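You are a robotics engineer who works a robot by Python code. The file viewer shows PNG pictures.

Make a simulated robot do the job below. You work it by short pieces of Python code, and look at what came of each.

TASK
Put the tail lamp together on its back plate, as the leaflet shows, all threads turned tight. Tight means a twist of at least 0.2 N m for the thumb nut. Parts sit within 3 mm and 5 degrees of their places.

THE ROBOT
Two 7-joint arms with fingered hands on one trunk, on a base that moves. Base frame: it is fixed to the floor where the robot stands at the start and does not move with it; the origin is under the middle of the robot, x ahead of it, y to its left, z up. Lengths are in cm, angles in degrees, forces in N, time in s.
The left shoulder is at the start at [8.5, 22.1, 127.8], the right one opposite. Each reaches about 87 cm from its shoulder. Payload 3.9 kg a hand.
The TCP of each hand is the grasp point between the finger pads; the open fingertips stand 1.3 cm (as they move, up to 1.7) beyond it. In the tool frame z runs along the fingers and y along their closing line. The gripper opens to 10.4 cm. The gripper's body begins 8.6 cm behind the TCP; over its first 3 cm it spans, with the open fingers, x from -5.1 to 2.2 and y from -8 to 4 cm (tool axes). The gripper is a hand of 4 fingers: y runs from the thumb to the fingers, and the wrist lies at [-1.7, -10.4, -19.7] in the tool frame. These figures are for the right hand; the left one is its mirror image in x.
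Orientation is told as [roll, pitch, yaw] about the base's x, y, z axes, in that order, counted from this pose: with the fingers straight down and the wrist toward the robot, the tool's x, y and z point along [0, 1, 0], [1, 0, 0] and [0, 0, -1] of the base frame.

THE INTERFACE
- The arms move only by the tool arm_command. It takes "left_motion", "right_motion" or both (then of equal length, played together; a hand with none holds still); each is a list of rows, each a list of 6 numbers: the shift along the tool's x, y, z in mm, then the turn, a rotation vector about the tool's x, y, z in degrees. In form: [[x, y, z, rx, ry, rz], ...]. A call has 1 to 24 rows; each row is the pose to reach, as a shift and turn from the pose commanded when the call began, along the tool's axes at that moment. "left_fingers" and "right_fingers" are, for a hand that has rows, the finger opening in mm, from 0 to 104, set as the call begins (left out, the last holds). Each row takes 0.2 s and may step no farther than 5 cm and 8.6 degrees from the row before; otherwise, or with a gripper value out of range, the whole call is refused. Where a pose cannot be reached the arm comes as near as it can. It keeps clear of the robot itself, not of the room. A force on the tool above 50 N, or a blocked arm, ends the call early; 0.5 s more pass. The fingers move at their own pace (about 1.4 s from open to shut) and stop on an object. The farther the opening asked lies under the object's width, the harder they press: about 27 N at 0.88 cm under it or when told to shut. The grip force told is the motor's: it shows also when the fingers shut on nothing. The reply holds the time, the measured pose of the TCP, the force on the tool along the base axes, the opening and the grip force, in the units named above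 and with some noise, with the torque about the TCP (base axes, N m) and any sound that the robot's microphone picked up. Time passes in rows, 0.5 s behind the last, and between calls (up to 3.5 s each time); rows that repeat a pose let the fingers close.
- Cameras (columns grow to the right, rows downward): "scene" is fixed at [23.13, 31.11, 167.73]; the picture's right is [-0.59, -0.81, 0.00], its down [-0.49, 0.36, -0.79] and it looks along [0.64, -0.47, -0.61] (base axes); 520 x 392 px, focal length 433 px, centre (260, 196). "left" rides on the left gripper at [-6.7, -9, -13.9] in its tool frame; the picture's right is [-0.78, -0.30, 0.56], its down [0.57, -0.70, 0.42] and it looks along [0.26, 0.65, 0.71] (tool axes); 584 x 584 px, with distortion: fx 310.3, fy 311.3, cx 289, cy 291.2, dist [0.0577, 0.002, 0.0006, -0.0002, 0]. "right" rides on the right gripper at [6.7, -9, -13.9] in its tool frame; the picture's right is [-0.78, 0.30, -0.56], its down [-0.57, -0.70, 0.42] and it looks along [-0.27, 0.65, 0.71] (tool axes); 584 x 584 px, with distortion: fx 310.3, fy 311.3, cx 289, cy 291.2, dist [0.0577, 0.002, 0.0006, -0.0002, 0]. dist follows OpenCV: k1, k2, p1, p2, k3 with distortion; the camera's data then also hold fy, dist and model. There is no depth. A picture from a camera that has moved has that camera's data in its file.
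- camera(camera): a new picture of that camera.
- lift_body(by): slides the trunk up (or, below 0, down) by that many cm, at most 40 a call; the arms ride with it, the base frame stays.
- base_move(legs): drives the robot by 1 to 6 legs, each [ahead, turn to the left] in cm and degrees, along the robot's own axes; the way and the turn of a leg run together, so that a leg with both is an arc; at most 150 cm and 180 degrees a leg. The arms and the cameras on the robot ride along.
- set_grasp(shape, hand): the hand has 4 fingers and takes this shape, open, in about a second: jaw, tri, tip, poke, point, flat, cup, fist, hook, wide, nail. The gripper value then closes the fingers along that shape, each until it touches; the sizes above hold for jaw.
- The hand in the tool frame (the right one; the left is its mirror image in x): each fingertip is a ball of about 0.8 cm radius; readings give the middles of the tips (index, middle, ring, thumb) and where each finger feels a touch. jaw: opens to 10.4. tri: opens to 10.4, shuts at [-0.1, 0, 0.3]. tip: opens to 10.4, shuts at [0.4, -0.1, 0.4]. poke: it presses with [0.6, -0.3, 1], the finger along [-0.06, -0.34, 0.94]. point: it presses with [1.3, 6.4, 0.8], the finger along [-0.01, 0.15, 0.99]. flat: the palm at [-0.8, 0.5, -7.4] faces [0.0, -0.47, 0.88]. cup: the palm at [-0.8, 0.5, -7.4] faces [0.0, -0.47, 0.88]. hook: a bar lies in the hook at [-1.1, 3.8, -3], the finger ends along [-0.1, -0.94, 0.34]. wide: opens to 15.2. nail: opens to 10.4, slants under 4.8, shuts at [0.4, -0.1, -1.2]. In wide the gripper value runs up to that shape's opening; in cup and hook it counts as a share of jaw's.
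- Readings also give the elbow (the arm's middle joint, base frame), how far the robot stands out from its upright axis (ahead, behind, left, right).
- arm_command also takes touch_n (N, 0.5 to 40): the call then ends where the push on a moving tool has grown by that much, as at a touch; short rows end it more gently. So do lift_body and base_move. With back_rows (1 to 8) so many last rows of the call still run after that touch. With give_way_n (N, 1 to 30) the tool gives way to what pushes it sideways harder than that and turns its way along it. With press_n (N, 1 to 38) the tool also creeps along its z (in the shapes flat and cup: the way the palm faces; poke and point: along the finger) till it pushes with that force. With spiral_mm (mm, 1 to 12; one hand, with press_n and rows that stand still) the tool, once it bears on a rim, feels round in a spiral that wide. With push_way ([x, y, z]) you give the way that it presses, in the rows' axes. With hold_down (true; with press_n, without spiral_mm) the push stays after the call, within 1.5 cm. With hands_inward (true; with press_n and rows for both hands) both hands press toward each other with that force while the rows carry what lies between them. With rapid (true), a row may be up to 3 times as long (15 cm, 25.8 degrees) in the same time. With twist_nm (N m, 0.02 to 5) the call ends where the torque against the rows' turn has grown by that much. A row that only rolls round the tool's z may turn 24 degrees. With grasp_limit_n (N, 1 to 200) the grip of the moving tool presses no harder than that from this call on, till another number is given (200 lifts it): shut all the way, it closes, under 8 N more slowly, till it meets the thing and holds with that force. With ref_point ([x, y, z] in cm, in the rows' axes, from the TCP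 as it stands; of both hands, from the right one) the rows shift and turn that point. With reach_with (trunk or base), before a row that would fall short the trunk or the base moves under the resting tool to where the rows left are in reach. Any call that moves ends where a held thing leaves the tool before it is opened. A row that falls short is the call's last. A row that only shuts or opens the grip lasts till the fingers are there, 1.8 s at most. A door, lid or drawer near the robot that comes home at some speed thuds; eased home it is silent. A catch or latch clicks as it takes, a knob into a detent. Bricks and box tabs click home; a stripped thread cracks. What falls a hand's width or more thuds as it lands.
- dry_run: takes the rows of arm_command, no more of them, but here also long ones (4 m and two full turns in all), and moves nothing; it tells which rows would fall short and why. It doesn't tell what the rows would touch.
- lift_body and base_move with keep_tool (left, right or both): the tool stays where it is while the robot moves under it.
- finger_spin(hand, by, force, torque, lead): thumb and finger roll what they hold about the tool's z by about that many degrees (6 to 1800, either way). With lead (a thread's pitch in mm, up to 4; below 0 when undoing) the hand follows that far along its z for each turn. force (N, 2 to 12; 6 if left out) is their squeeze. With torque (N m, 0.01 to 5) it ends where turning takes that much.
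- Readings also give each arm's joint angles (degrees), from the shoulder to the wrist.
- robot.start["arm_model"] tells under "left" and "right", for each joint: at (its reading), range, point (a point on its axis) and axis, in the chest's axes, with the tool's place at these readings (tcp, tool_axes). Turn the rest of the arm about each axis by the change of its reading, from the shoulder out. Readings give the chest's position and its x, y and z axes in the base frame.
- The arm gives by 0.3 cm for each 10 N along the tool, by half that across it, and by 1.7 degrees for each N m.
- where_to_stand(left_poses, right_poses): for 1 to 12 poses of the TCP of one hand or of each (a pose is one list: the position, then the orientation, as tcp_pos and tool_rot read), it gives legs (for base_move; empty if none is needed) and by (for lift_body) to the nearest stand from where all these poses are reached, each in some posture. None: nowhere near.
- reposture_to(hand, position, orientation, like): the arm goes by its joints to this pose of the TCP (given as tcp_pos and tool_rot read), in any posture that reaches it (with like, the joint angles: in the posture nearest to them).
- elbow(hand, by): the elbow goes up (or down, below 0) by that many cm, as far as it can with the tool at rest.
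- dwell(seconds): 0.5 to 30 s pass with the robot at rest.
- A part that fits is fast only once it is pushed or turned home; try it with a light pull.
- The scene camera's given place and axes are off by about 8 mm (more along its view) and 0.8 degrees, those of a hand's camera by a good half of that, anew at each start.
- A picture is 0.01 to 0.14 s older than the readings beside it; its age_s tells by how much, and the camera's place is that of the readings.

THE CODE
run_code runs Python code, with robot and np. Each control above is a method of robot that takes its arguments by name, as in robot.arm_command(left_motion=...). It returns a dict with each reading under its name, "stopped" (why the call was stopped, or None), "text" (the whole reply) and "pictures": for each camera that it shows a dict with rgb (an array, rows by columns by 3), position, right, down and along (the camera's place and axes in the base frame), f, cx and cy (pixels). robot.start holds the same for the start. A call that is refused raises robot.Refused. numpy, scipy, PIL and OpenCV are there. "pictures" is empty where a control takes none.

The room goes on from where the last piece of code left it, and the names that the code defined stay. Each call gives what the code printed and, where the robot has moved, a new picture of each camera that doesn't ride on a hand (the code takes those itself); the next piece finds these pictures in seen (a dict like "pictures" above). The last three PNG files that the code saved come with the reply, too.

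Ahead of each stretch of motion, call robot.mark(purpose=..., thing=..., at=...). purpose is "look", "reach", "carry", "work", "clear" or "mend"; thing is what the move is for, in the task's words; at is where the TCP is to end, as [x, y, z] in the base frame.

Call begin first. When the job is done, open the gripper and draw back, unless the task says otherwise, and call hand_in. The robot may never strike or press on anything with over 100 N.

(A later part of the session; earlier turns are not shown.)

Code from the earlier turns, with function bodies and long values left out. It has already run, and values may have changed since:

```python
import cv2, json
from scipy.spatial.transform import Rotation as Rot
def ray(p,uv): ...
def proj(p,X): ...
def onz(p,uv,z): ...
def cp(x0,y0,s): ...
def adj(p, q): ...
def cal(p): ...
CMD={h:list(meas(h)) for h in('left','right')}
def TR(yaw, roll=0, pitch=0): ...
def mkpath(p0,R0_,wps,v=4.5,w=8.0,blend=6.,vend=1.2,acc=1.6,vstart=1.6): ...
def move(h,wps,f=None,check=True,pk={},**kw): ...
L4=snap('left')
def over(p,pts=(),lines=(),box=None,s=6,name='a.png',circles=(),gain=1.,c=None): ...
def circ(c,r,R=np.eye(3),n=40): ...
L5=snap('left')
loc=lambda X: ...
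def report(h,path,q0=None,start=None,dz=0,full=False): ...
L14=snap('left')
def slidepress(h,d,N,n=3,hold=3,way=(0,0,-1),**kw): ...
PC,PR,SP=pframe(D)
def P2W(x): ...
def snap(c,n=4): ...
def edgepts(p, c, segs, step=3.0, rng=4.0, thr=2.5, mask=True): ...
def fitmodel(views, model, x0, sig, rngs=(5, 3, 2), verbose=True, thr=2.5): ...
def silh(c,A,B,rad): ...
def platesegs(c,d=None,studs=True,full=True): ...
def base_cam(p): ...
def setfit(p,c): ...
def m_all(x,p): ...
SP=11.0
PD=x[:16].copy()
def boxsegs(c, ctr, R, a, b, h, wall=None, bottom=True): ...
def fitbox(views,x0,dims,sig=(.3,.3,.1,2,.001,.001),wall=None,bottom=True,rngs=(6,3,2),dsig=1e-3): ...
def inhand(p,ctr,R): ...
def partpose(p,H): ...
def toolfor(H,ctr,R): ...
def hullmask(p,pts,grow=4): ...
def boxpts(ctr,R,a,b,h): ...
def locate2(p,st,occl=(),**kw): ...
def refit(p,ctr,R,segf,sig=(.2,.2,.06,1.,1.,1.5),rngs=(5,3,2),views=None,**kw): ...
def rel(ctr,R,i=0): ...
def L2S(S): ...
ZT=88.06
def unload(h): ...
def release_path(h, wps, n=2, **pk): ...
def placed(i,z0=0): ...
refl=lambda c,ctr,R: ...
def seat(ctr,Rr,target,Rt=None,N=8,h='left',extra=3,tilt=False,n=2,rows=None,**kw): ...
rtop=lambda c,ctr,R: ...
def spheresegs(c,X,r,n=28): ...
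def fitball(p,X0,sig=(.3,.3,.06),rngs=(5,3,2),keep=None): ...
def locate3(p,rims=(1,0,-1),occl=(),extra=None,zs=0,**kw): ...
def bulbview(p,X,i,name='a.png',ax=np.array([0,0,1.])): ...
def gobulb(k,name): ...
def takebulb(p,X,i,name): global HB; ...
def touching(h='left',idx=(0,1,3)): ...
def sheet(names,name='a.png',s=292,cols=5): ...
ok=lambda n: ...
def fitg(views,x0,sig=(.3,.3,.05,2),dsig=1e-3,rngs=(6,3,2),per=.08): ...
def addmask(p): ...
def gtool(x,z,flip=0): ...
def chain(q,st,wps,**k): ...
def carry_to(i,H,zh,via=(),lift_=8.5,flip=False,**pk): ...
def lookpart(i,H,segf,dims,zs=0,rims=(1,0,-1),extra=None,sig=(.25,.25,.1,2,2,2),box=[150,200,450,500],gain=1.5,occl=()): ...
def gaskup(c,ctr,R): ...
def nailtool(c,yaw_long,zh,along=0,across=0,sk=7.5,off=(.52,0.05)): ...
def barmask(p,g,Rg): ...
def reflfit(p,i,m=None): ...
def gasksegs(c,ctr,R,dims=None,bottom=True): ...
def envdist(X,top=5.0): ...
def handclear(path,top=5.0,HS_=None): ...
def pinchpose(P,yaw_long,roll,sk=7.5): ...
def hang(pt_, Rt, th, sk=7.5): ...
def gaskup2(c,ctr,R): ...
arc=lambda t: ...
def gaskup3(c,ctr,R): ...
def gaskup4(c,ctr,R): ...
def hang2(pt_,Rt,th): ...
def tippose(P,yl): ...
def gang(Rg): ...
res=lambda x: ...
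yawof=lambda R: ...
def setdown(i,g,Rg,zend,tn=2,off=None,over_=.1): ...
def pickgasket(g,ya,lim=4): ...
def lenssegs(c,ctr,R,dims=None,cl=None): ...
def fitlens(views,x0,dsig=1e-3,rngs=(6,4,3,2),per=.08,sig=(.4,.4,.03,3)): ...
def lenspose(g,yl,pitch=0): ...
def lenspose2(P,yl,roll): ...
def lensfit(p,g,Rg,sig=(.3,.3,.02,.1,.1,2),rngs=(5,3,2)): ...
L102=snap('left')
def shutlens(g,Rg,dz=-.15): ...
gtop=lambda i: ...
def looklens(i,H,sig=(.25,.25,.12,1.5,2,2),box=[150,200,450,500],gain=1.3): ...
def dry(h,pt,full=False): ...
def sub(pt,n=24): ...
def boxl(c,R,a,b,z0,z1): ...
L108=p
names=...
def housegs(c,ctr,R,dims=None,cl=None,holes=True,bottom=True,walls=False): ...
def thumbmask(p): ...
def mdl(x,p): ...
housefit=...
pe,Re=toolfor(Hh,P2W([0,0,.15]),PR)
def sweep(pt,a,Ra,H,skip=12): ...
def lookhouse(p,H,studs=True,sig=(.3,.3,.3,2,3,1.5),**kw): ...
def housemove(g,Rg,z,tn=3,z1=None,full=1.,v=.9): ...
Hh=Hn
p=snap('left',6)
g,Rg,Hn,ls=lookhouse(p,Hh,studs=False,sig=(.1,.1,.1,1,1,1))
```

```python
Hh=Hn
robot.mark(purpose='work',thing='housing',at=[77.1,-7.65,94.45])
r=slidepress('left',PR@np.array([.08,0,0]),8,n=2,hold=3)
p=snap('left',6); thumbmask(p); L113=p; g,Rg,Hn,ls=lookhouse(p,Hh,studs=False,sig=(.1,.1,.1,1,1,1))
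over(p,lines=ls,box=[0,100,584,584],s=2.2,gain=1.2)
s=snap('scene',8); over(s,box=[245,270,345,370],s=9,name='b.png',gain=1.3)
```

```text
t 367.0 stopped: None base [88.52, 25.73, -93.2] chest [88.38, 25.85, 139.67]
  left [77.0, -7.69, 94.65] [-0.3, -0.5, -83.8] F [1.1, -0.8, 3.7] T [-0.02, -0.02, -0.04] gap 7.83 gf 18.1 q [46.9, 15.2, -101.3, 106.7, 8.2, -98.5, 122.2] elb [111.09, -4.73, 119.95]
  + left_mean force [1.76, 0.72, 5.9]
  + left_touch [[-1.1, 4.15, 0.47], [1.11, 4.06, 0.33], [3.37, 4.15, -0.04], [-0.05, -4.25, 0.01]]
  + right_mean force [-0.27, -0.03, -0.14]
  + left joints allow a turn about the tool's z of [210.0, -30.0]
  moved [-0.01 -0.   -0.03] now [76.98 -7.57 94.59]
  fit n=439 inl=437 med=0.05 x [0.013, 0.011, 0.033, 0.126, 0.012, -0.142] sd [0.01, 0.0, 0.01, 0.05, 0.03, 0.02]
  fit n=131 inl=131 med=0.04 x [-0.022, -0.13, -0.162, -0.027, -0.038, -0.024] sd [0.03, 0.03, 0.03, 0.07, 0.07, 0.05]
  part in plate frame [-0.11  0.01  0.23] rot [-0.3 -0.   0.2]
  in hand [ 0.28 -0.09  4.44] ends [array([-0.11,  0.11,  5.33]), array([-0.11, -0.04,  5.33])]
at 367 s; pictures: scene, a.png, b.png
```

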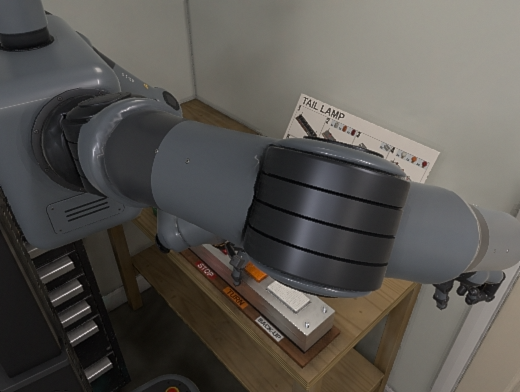

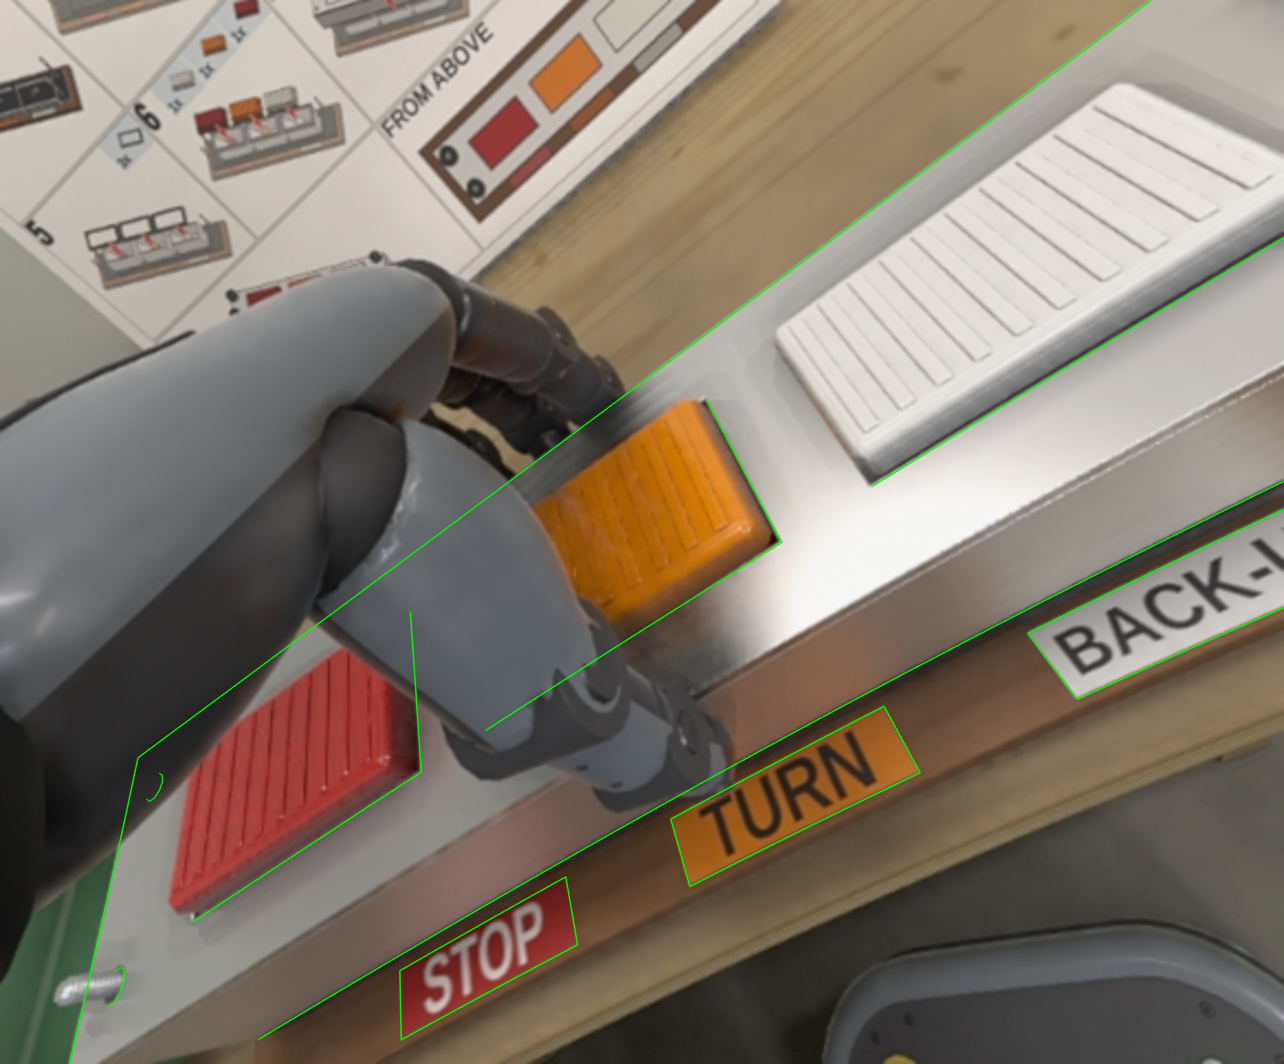

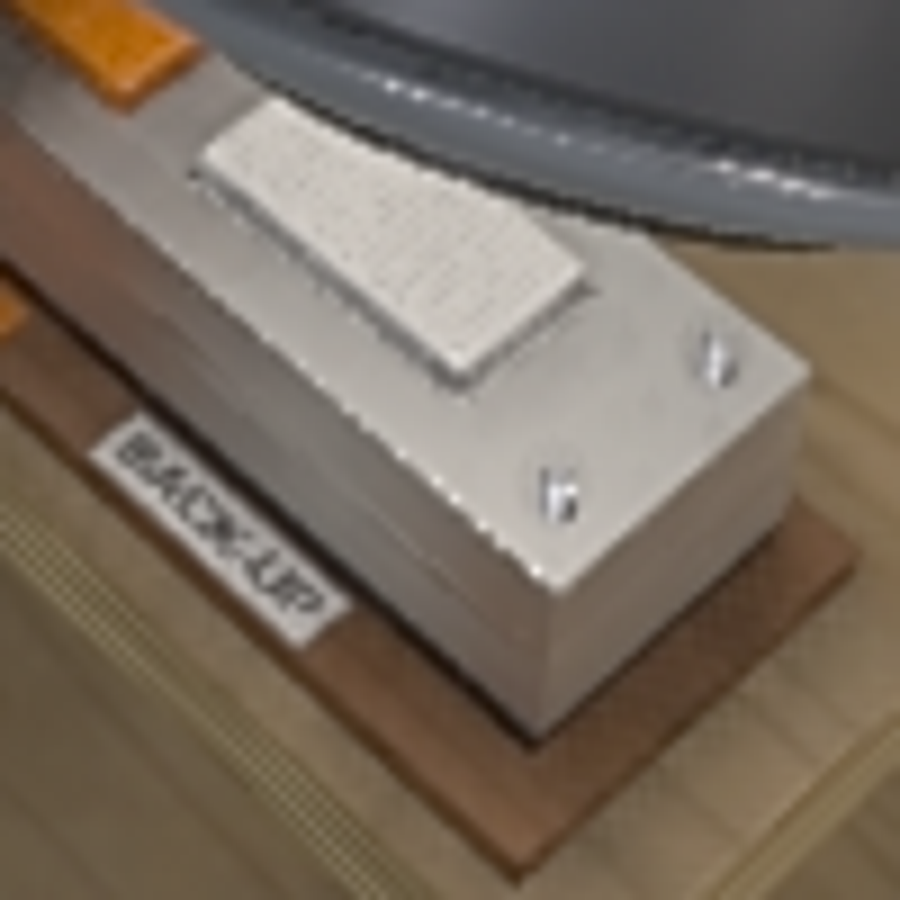

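```python
c_=cal(p)
ls=[[P2W([-20,4.18,z]),P2W([20,4.18,z])] for z in(0,-.79)]
over(p,lines=ls,box=[400,310,584,430],s=6,name='a.png',gain=2.)
over(p,lines=[],box=[400,310,584,430],s=6,name='b.png',gain=2.2)
over(p,lines=[circ(P2W([18.6,2.6,6.78]),.3),circ(g+Rg@[18.6,2.6,5.375],.39),circ(P2W([18.6,2.6,5.6]),.3)],box=[15,525,75,570],s=16,name='c.png',gain=1.2)
```

```text
at 367 s; pictures: a.png, b.png, c.png
```

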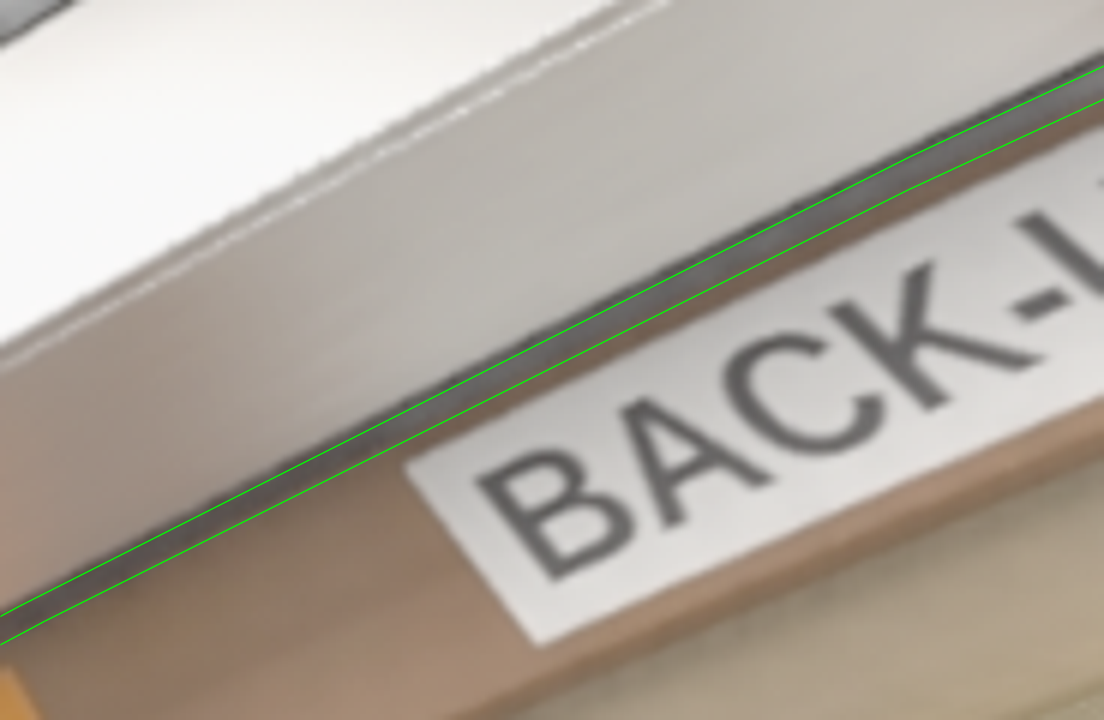

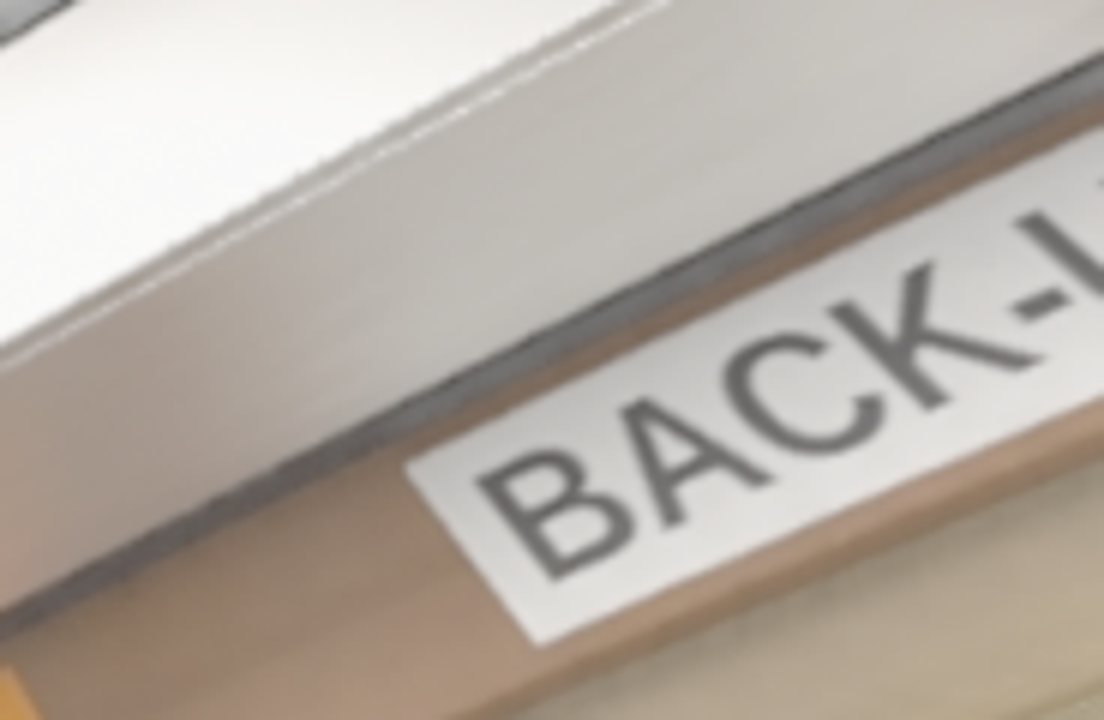

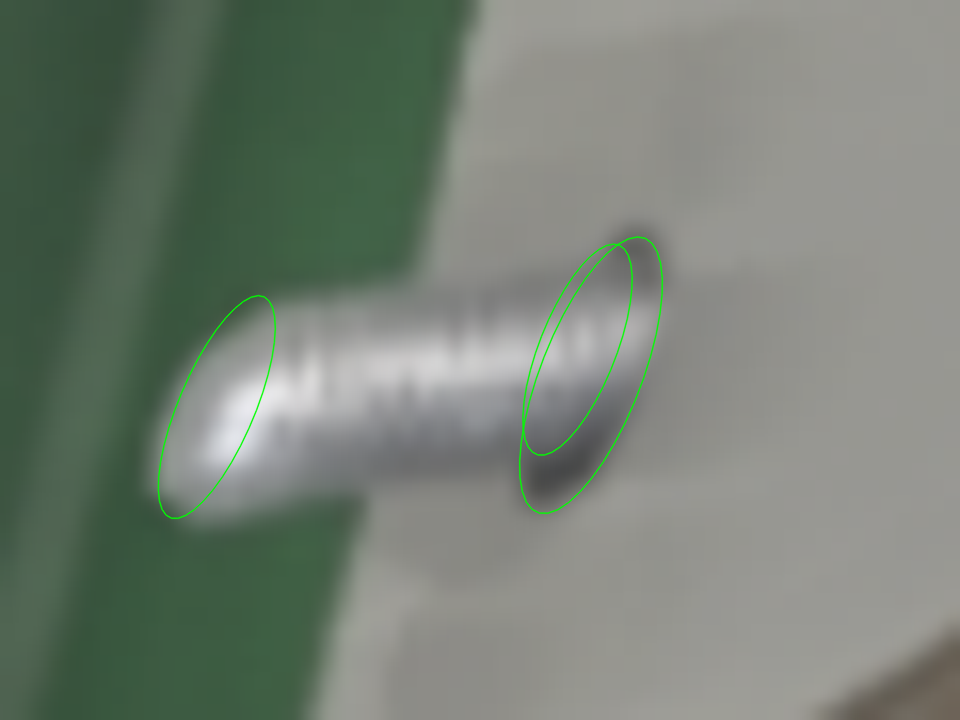

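```python
def nutsegs(c,ctr,R=np.eye(3),dims=None,ph=0,cl=None,hole=True,bottom=True):
    r,h,hr=ND if dims is None else dims; cl=R.T@(c['position']-ctr) if cl is None else cl; S=[]; n=12
    for k in range(n):
        a0,a1=ph+2*np.pi*k/n,ph+2*np.pi*(k+1)/n; m=np.array([np.cos((a0+a1)/2),np.sin((a0+a1)/2)]); P=lambda a,rr,z: ctr+R@[rr*np.cos(a),rr*np.sin(a),z]
        vis=(cl[:2]@m-ND[0])/np.linalg.norm(cl)
        if vis<-.03: S.append((P(a0,r,h),P(a1,r,h),1))
        elif vis>.03:
            S.append((P(a0,r,h),P(a1,r,h),-1))
            if bottom: S.append((P(a0,r,0),P(a1,r,0),1))
        if hole: S.append((P(a0,hr,h),P(a1,hr,h),1))
    return S
ND=[1.33,1.2,.3]
N0={1:(119.65,-3.28),2:(120.4,-8.7),3:(124.07,-46.81),4:(116.36,-47.61)}
over(L108,lines=sum([L2S(nutsegs(cal(L108),np.r_[N0[k],ZT])) for k in(1,2)],[]),box=[390,135,510,240],s=9,name='a.png',gain=1.5)
over(L102,lines=L2S(nutsegs(cal(L102),np.r_[N0[2],ZT])),box=[435,470,565,584],s=8,name='b.png',gain=1.5)
out=[]
for n in names+['L109','L110']:
    P=globals()[n]
    try: c=cal(P)
    except Exception: continue
    for k in(3,4):
        X=np.r_[N0[k],ZT+.6]; d=X-c['position']
        if d@np.array(c['along'])>0:
            u=proj(c,X[None])[0]
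            if (u>8).all() and (u<576).all() and not('mask' in P and P['mask'][int(u[1]),int(u[0])]): out.append((k,round(float(np.linalg.norm(d))),n,u.round(0).tolist()))
print(sorted([o for o in out if o[0]==3])[:8]); print(sorted([o for o in out if o[0]==4])[:8])
```

```text
[(3, 26, 'L4', [363.0, 508.0]), (3, 37, 'L14', [387.0, 249.0]), (3, 44, 'R10', [96.0, 16.0]), (3, 45, 'R13', [87.0, 67.0]), (3, 55, 'L2', [275.0, 388.0]), (3, 55, 'L3', [275.0, 387.0]), (3, 61, 'L108', [299.0, 40.0]), (3, 62, 'L62', [206.0, 86.0])]
[(4, 19, 'L5', [295.0, 455.0]), (4, 19, 'L6', [296.0, 454.0]), (4, 26, 'L4', [345.0, 384.0]), (4, 37, 'L14', [461.0, 212.0]), (4, 37, 'R11', [180.0, 33.0]), (4, 37, 'R12', [179.0, 32.0]), (4, 40, 'R10', [168.0, 84.0]), (4, 42, 'L103', [179.0, 187.0])]
at 367 s; pictures: a.png, b.png
```

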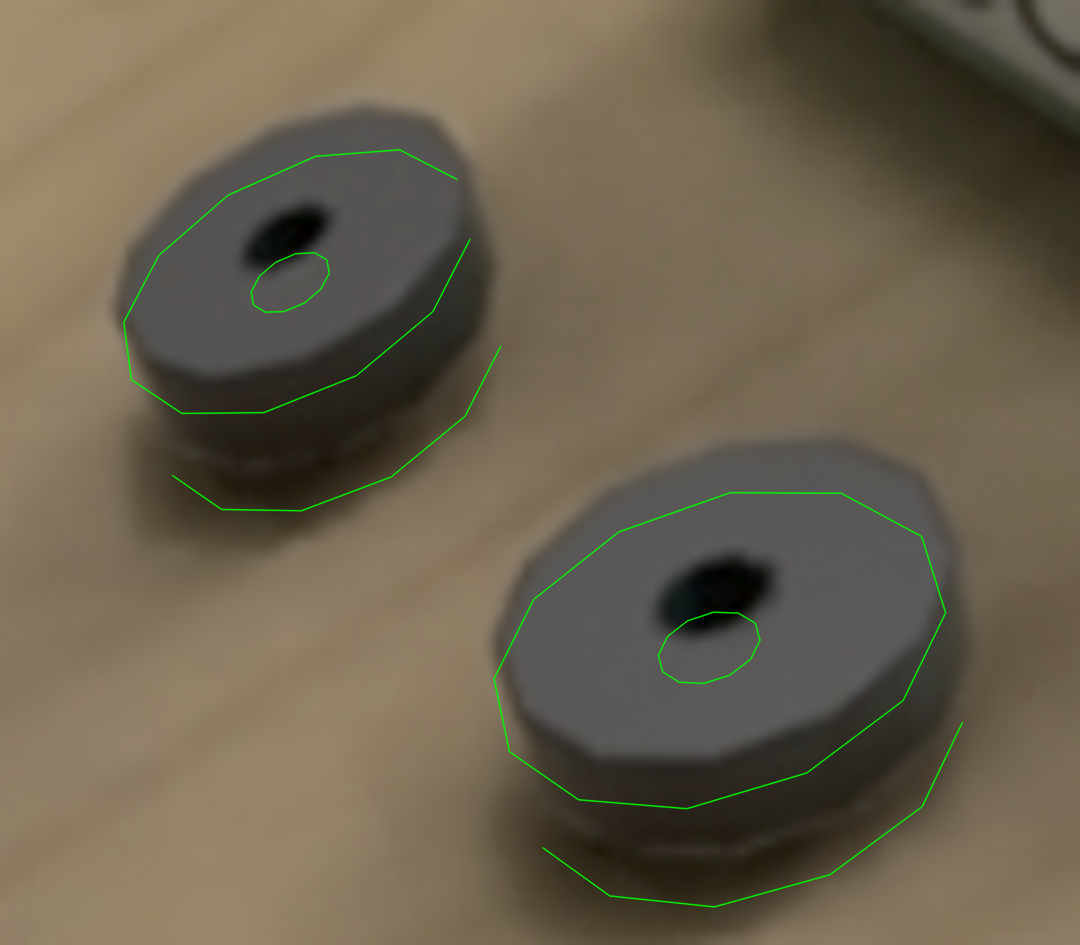

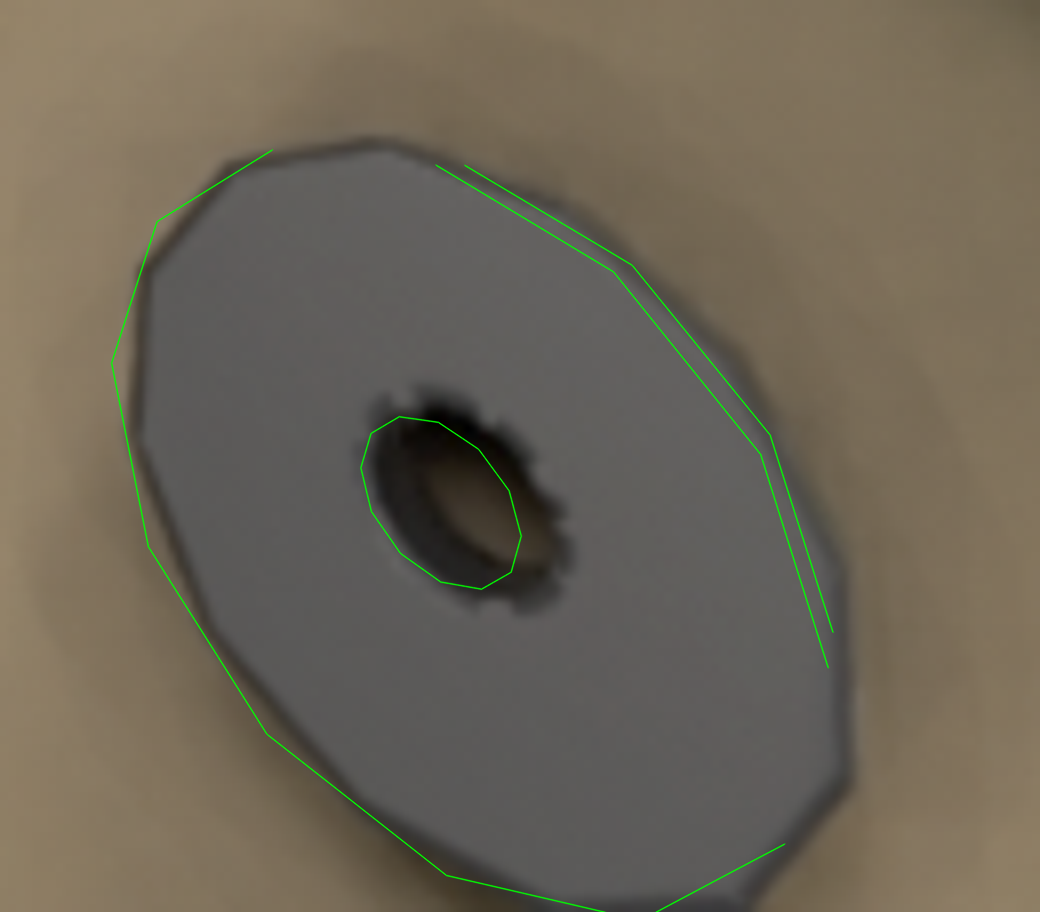

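```python
def tri2(obs):
    A=np.zeros((3,3));b=np.zeros(3)
    for P,uv in obs:
        c=cal(P); v=ray(c,np.array(uv,float)); v=v/np.linalg.norm(v); M=np.eye(3)-np.outer(v,v); A+=M; b+=M@c['position']
    X=np.linalg.solve(A,b); return X,[(proj(cal(P),X[None])[0]-uv).round(1) for P,uv in obs]
print(tri2([(L108,cp(390,135,9)(287,236)),(L102,cp(435,470,8)(468,500))]))
over(L5,box=[235,395,355,515],s=8,name='a.png',gain=1.5)
over(L4,box=[250,320,450,560],s=4.5,name='b.png',gain=1.5)
over(L102,box=[160,170,240,230],s=12,name='c.png',gain=1.5)
```

```text
(array([120.28,  -8.63,  89.74]), [array([ 0.7, -0.2]), array([-1.1,  0.6])])
at 367 s; pictures: a.png, b.png, c.png
```

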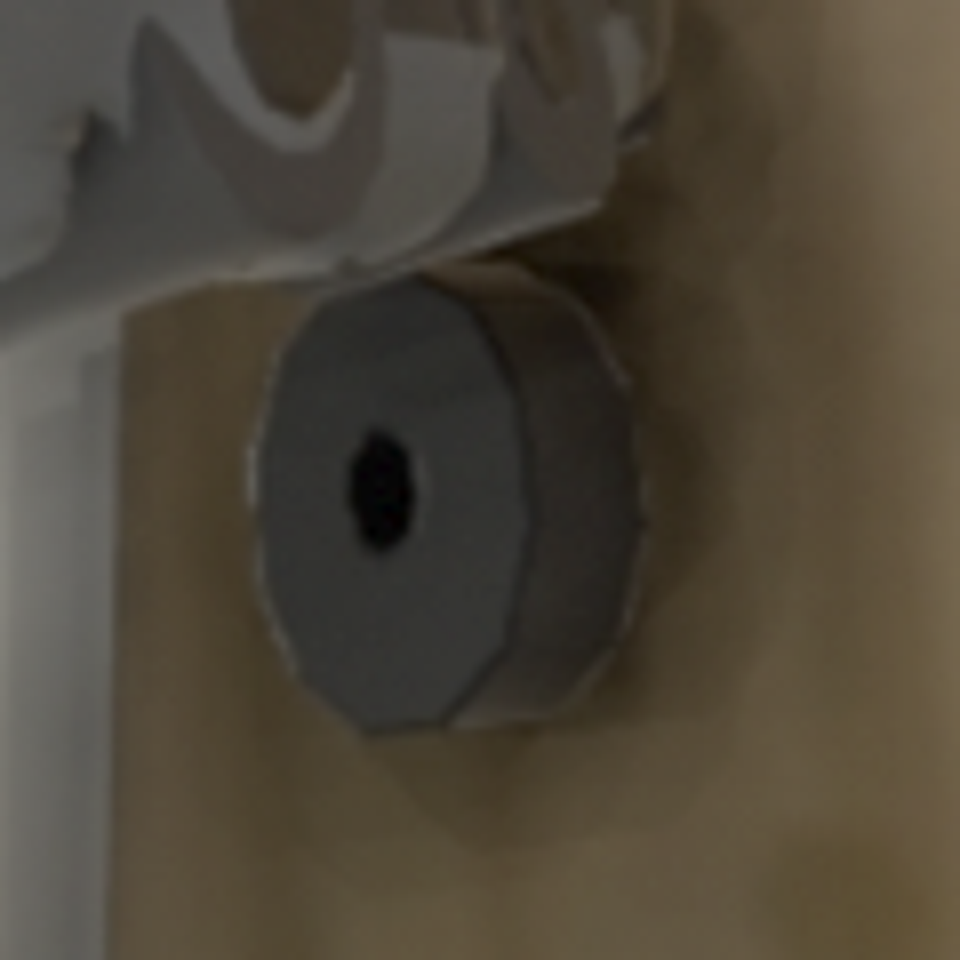

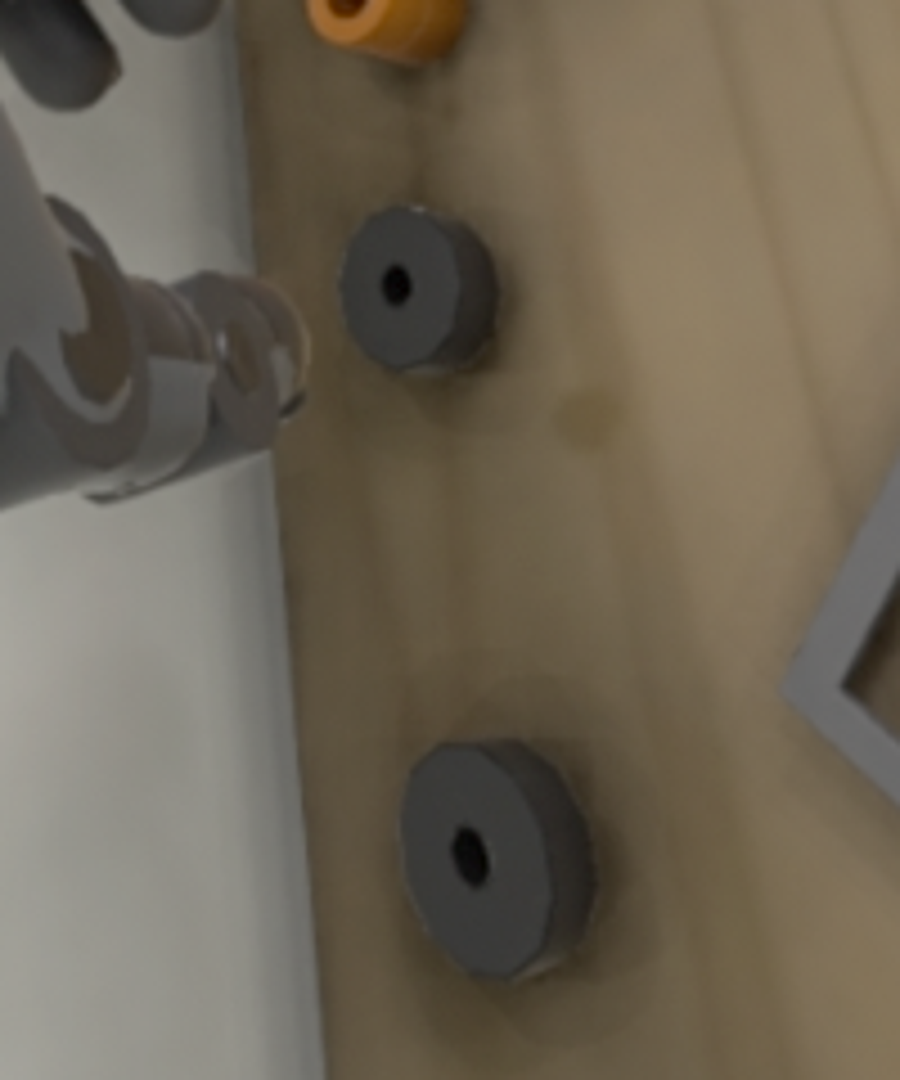

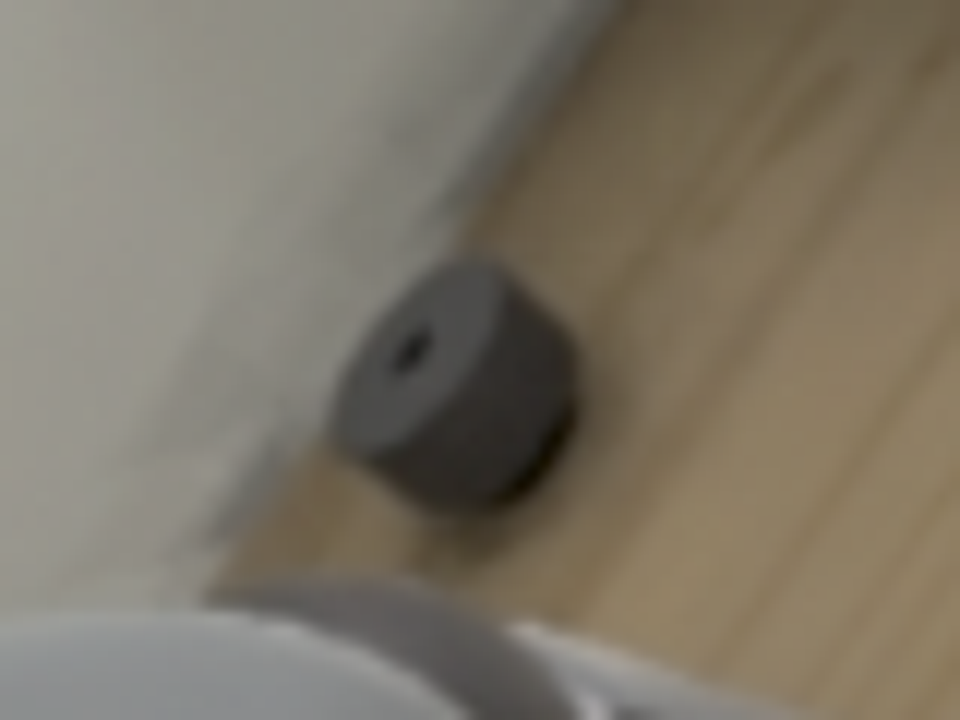

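```python
def nutsegs(c,ctr,R=np.eye(3),dims=None,ph=0,cl=None,hole=True,bottom=True,pol=1,n=12):
    r,h,hr,z0=ND if dims is None else dims; cl=R.T@(c['position']-ctr) if cl is None else cl; S=[]
    for k in range(n):
        a0,a1=ph+2*np.pi*k/n,ph+2*np.pi*(k+1)/n; m=np.array([np.cos(2*np.pi*(k+.5)/n+PH0),np.sin(2*np.pi*(k+.5)/n+PH0)]); P=lambda a,rr,z: ctr+R@[rr*np.cos(a),rr*np.sin(a),z]
        vis=(cl[:2]@m-ND[0])/np.linalg.norm(cl)
        if vis<-.03: S.append((P(a0,r,h),P(a1,r,h),pol))
        elif vis>.08:
            S.append((P(a0,r,h),P(a1,r,h),-1))
            if bottom: S.append((P(a0,r,z0),P(a1,r,z0),pol))
        if hole: S.append((P(a0,hr,h),P(a1,hr,h),1))
    return S
PH0=0; ND=[1.3,1.7,.34,.5]
def nutfit(views,xy,free=False,z=ZT,sxy=.4,rngs=(6,3,2)):
    global PH0; best=None
    for ph in np.radians([0,10,20]):
        PH0=ph
        def mdl(x,p):
            c=cal(p); ctr=np.r_[xy[0]+x[0],xy[1]+x[1],z]; return c,nutsegs(c,ctr,dims=x[3:],ph=ph+np.radians(x[2]),cl=c['position']-np.r_[xy[:2],z])
        x,sd=fitmodel(views,mdl,np.r_[0,0,0,ND],[sxy,sxy,8]+([.1,.15,.05,.2] if free else [.01,.02,.01,.02]),rngs=rngs,verbose=False)
        sc=0
        for p in views:
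            c,S=mdl(x,p); e=edgepts(p,c,S,rng=2); sc+=sum(np.exp(-(((proj(c,(S[k[0]][0]+k[1]*(S[k[0]][1]-S[k[0]][0]))[None])[0]-k[2])@k[3])/.35)**2) for k in e)
        if best is None or sc>best[0]: best=(sc,x,ph,[L2S(mdl(x,p)[1]) for p in views])
    sc,x,ph,ls=best; print('  nut',(np.array(xy[:2])+x[:2]).round(2),'phase %.0f'%((np.degrees(ph)+x[2])%30),'dims',x[3:].round(2),'score %.0f'%sc)
    return np.r_[np.array(xy[:2])+x[:2],z],(np.degrees(ph)+x[2])%30,ls
NU={}
NU[2]=nutfit([L108,L102],(120.28,-8.63),True); NU[1]=nutfit([L108],(119.6,-3.2),True); NU[4]=nutfit([L4,L5,L102],N0[4],True); NU[3]=nutfit([L4,L14],N0[3],True)
over(L108,lines=NU[1][2][0]+NU[2][2][0],box=[390,135,510,240],s=9,name='a.png',gain=1.5)
over(L4,lines=NU[3][2][0]+NU[4][2][0],box=[250,320,450,560],s=4.5,name='b.png',gain=1.5)
over(L108,box=[380,0,584,260],s=4,name='c.png',gain=1.3)
```

```text
nut [120.27  -8.64] phase 14 dims [1.34 1.64 0.34 0.64] score 56
  nut [119.54  -3.3 ] phase 5 dims [1.34 1.64 0.32 0.62] score 49
  nut [116.4  -47.62] phase 26 dims [1.29 1.53 0.33 0.42] score 72
  nut [124.06 -46.75] phase 21 dims [1.29 1.58 0.32 0.47] score 46
at 367 s; pictures: a.png, b.png, c.png
```

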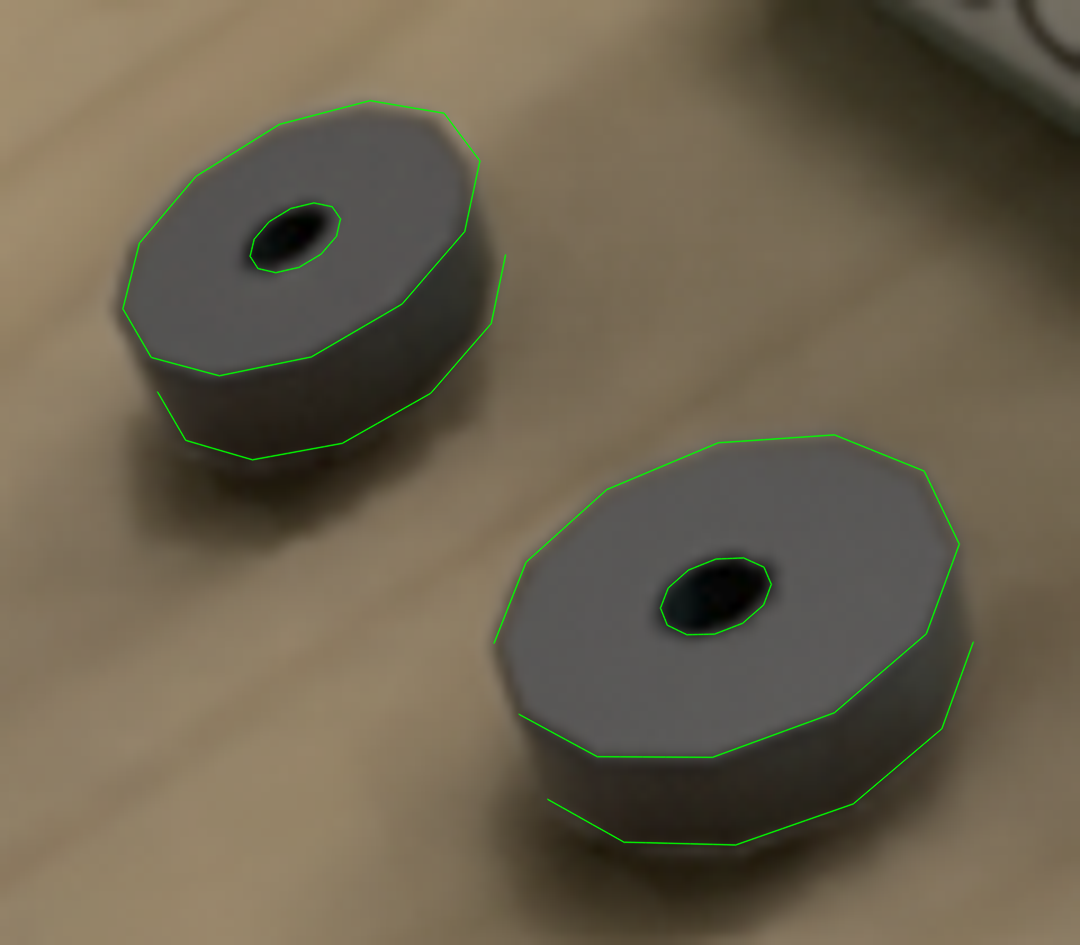

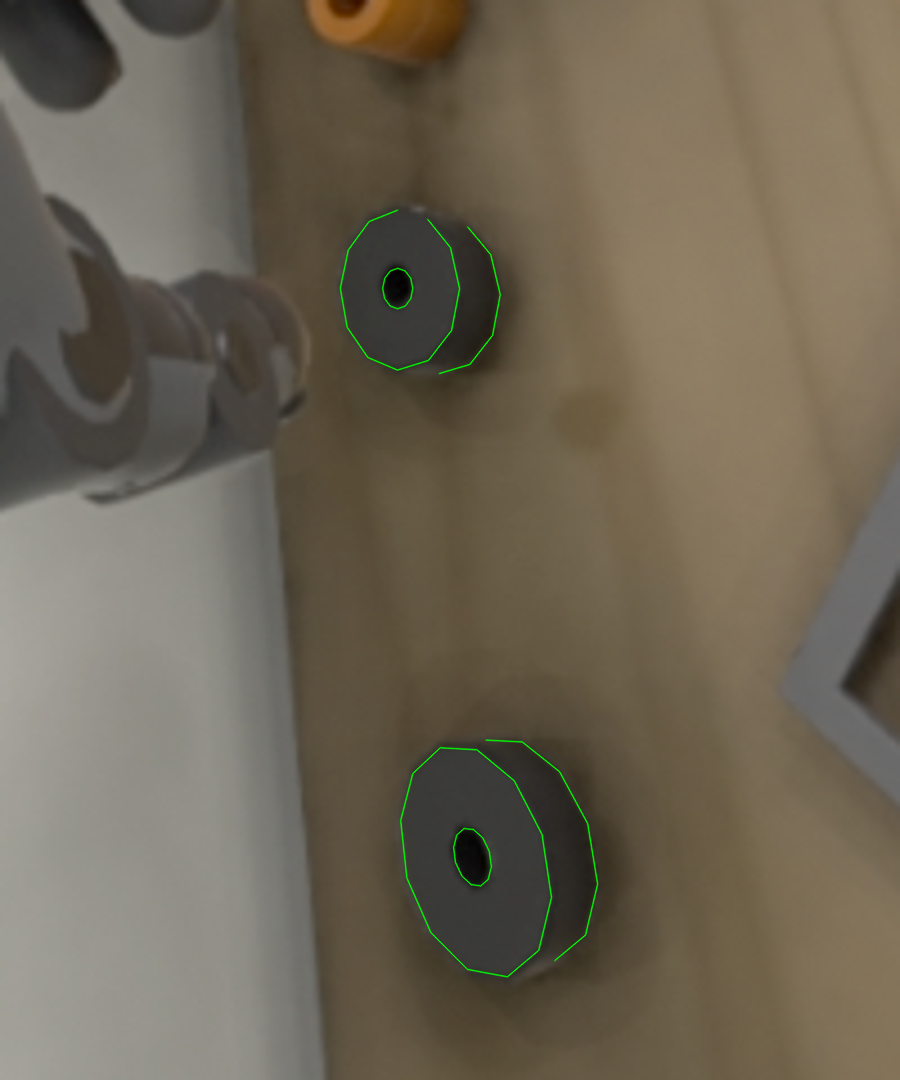

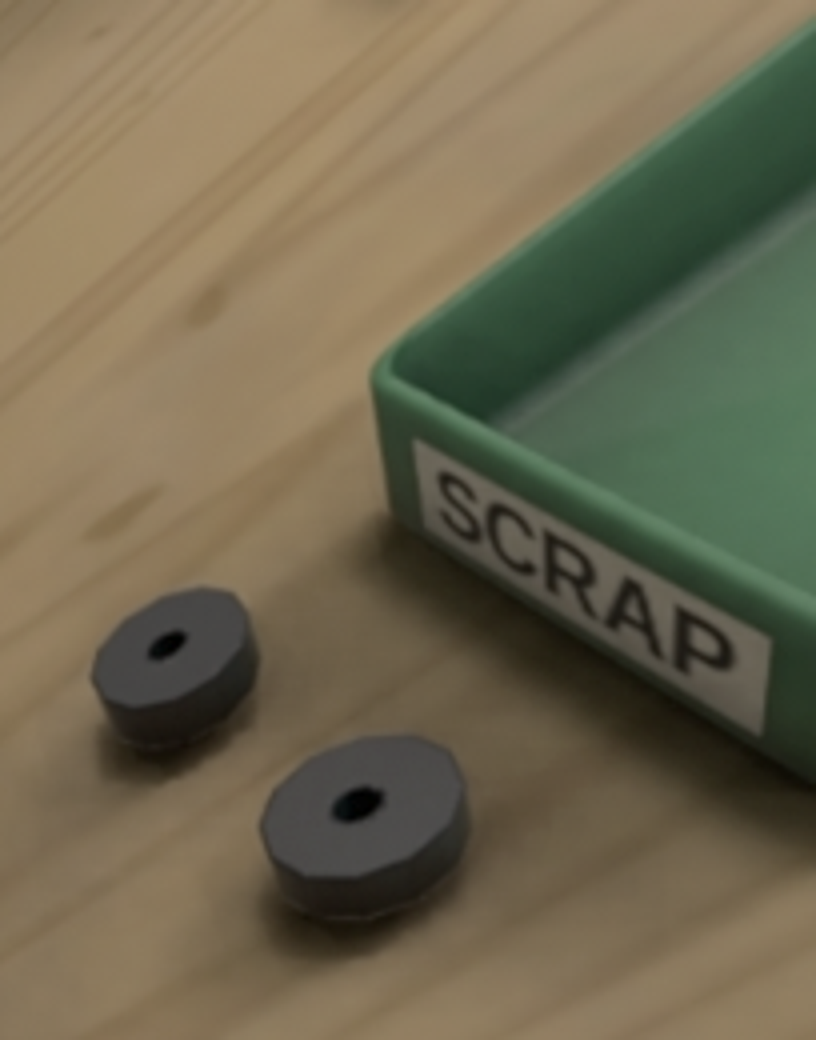

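```python
ND=[1.32,1.6,.33,.55]
f=cp(380,0,4); c_=cal(L108); print('tray',onz(c_,f(372,378),90.7),onz(c_,f(816,630),90.7),onz(c_,f(400,520),ZT),onz(c_,f(816,780),ZT))
ST={(a,b):P2W([a*18.59,b*2.6,6.78]) for a in(1,-1) for b in(1,-1)}; print(ST)
a,Ra=CMD['left']
for yn in(-20,-50,-80):
    Rn=TR(yn); gn=NU[2][0]+[0,0,1.45]
    pt=mkpath(a,Ra,[(a+[0,0,5],Ra),((100,-17,100),TR((yn-83)/2)),(gn+[-3,-2,8],Rn),(gn,Rn)]); print('nut2',yn,end=' '); qn=report('left',pt)
Rn=TR(-50); pt=mkpath(a,Ra,[(a+[0,0,5],Ra),((100,-17,100),TR(-66)),(gn+[-3,-2,8],Rn),(gn,Rn)]); qn=report('left',pt)
for k,ys in(((1,1),(-10,-25,-40,-60,-83)),((1,-1),(-25,-40,-60,-83)),((-1,1),(-60,-83,-110,-130,-150)),((-1,-1),(-60,-83,-110,-130,-150))):
    for y_ in ys:
        R_=TR(y_); e=ST[k]+[0,0,1.4]
        W=[(gn+[0,0,4],Rn),((108,-14,99),TR(-50))]+([((85,-15,100),TR((y_-60)/2))] if k[0]<0 else [])+[(e+[0,0,2.5],R_),(e,R_),(e-[0,0,1.2],R_)]
        pt=mkpath(gn,Rn,W); print(k,y_,end=' '); report('left',pt,q0=qn,start=(gn,Rn))
```

```text
tray [115.94 -10.53  90.7 ] [115.05  -1.54  90.7 ] [116.   -10.08  88.06] [114.98  -1.28  88.06]
{(1, 1): array([95.43, -2.8 , 96.89]), (1, -1): array([96.01, -7.97, 96.89]), (-1, 1): array([58.48, -6.99, 96.89]), (-1, -1): array([ 59.07, -12.16,  96.89])}
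nut2 -20 left rows 15 link-axis dist {'chest': 27.5, 'studs': 19.9, 'bench': 15.7, 'leaf': 34.9} min elbow z 120.2 ikerr 0.0 margins [ 82  38  46   8 146   8  18] end q [ 16  72 -81 123  11 -87 153] elb [136.  10. 129.]
nut2 -50 left rows 15 link-axis dist {'chest': 24.4, 'studs': 21.2, 'bench': 15.7, 'leaf': 38.3} min elbow z 120.2 ikerr 0.0 margins [ 89  38  46   6 153  10  29] end q [ 23  81 -96 123  -8 -68 142] elb [138.   9. 134.]
nut2 -80 left rows 15 link-axis dist {'chest': 22.3, 'studs': 21.2, 'bench': 15.7, 'leaf': 38.3} min elbow z 120.2 ikerr 0.0 margins [ 93  38  43   7 133  11  36] end q [  27   88 -103  118  -30  -46  135] elb [138.  10. 137.]
left rows 15 link-axis dist {'chest': 24.4, 'studs': 21.2, 'bench': 15.7, 'leaf': 38.3} min elbow z 120.2 ikerr 0.0 margins [ 89  38  46   6 153  10  29] end q [ 23  81 -96 123  -8 -68 142] elb [138.   9. 134.]
(1, 1) -10 left rows 12 link-axis dist {'chest': 25.3, 'studs': 21.2, 'bench': 17.2, 'leaf': 38.7} min elbow z 117.2 ikerr 17.6 margins [ 90  53  50   7 123   1   1] end q [  29   30  -86  127   29 -114  171] elb [120.   2. 117.]
(1, 1) -25 left rows 11 link-axis dist {'chest': 25.3, 'studs': 21.6, 'bench': 17.2, 'leaf': 38.7} min elbow z 121.1 ikerr 10.4 margins [ 90  57  47   5 125   1   1] end q [  40   34  -97  130   31 -114  171] elb [121.  -3. 121.]
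(1, 1) -40 left rows 11 link-axis dist {'chest': 25.3, 'studs': 22.1, 'bench': 17.2, 'leaf': 38.7} min elbow z 122.9 ikerr 4.9 margins [ 90  59  37   4 130   1   1] end q [  51   36 -109  133   29 -114  171] elb [121.  -6. 125.]
(1, 1) -60 left rows 11 link-axis dist {'chest': 25.3, 'studs': 22.3, 'bench': 17.2, 'leaf': 38.7} min elbow z 121.0 ikerr 1.6 margins [ 90  60  43   3 155   1  30] end q [  34   43 -103  133   -1 -112  138] elb [126.   1. 121.]
(1, 1) -83 left rows 11 link-axis dist {'chest': 25.3, 'studs': 22.5, 'bench': 17.2, 'leaf': 38.7} min elbow z 124.1 ikerr 0.0 margins [ 90  60  38   1 150  15  30] end q [  35   52 -108  136  -13  -95  120] elb [129.   1. 124.]
(1, -1) -25 left rows 10 link-axis dist {'chest': 25.3, 'studs': 21.2, 'bench': 17.3, 'leaf': 38.6} min elbow z 123.9 ikerr 4.3 margins [ 90  60  50   7 121   1   1] end q [  47   37  -96  126   37 -114  171] elb [121.  -5. 124.]
(1, -1) -40 left rows 10 link-axis dist {'chest': 25.3, 'studs': 20.9, 'bench': 17.3, 'leaf': 38.7} min elbow z 123.7 ikerr 3.7 margins [ 90  60  45   7 137   1  11] end q [  48   40 -101  129   25 -113  160] elb [123.  -5. 125.]
(1, -1) -60 left rows 10 link-axis dist {'chest': 25.3, 'studs': 20.6, 'bench': 17.3, 'leaf': 38.7} min elbow z 122.9 ikerr 0.0 margins [ 90  60  49   6 155   5  30] end q [  37   46  -97  131    3 -106  134] elb [126.  -0. 123.]
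(1, -1) -83 left rows 11 link-axis dist {'chest': 25.3, 'studs': 20.6, 'bench': 17.2, 'leaf': 38.7} min elbow z 126.1 ikerr 0.0 margins [ 90  60  44   3 155  21  30] end q [  39   55 -102  134   -6  -88  117] elb [130.   0. 126.]
(-1, 1) -60 left rows 19 link-axis dist {'chest': 25.3, 'studs': 18.1, 'bench': 17.2, 'leaf': 38.5} min elbow z 121.1 ikerr 12.6 margins [ 90   1  47   8 121   1  30] end q [ 65 -22 -99  54  42 -99 139] elb [ 92.  -2. 126.]
(-1, 1) -83 left rows 19 link-axis dist {'chest': 25.3, 'studs': 22.2, 'bench': 17.2, 'leaf': 38.4} min elbow z 122.1 ikerr 0.0 margins [ 90   1  49   8 140   9  30] end q [ 56 -21 -97  66  23 -93 119] elb [ 93.  -0. 123.]
(-1, 1) -110 left rows 19 link-axis dist {'chest': 25.3, 'studs': 22.2, 'bench': 17.2, 'leaf': 38.2} min elbow z 123.7 ikerr 0.0 margins [ 90  12  47   8 143  18  30] end q [ 59 -10 -99  79  19 -79 101] elb [ 97.  -4. 124.]
(-1, 1) -130 left rows 19 link-axis dist {'chest': 25.3, 'studs': 22.2, 'bench': 17.2, 'leaf': 38.1} min elbow z 124.7 ikerr 0.0 margins [ 90  19  47   7 142  21  30] end q [ 61  -3 -99  85  19 -66  87] elb [100.  -6. 125.]
(-1, 1) -150 left rows 20 link-axis dist {'chest': 25.3, 'studs': 22.3, 'bench': 17.2, 'leaf': 38.0} min elbow z 126.5 ikerr 0.0 margins [ 90  24  46   7 137  23  30] end q [  65    1 -100   87   24  -50   70] elb [102.  -8. 127.]
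(-1, -1) -60 left rows 18 link-axis dist {'chest': 25.3, 'studs': 18.7, 'bench': 17.3, 'leaf': 38.5} min elbow z 121.6 ikerr 10.7 margins [ 90   1  48   7 120   3  30] end q [ 68 -22 -98  48  43 -94 134] elb [ 91.  -2. 127.]
(-1, -1) -83 left rows 18 link-axis dist {'chest': 25.3, 'studs': 20.6, 'bench': 17.3, 'leaf': 38.3} min elbow z 122.7 ikerr 0.0 margins [ 90   4  50   7 138  11  30] end q [ 59 -18 -94  63  24 -88 115] elb [ 94.  -2. 124.]
(-1, -1) -110 left rows 18 link-axis dist {'chest': 25.3, 'studs': 21.1, 'bench': 17.3, 'leaf': 38.1} min elbow z 124.3 ikerr 0.0 margins [ 90  15  50   7 141  19  30] end q [ 61  -7 -96  76  21 -74  98] elb [ 98.  -5. 125.]
(-1, -1) -130 left rows 19 link-axis dist {'chest': 25.3, 'studs': 21.7, 'bench': 17.2, 'leaf': 38.0} min elbow z 125.7 ikerr 0.0 margins [ 90  22  49   8 139  21  30] end q [ 63   0 -97  81  22 -60  83] elb [101.  -7. 126.]
(-1, -1) -150 left rows 20 link-axis dist {'chest': 25.3, 'studs': 22.3, 'bench': 17.2, 'leaf': 37.9} min elbow z 127.4 ikerr 0.0 margins [ 90  26  47   8 132  22  30] end q [ 67   3 -99  83  29 -45  65] elb [102.  -9. 128.]
at 367 s; pictures: none, as the robot has not moved
```

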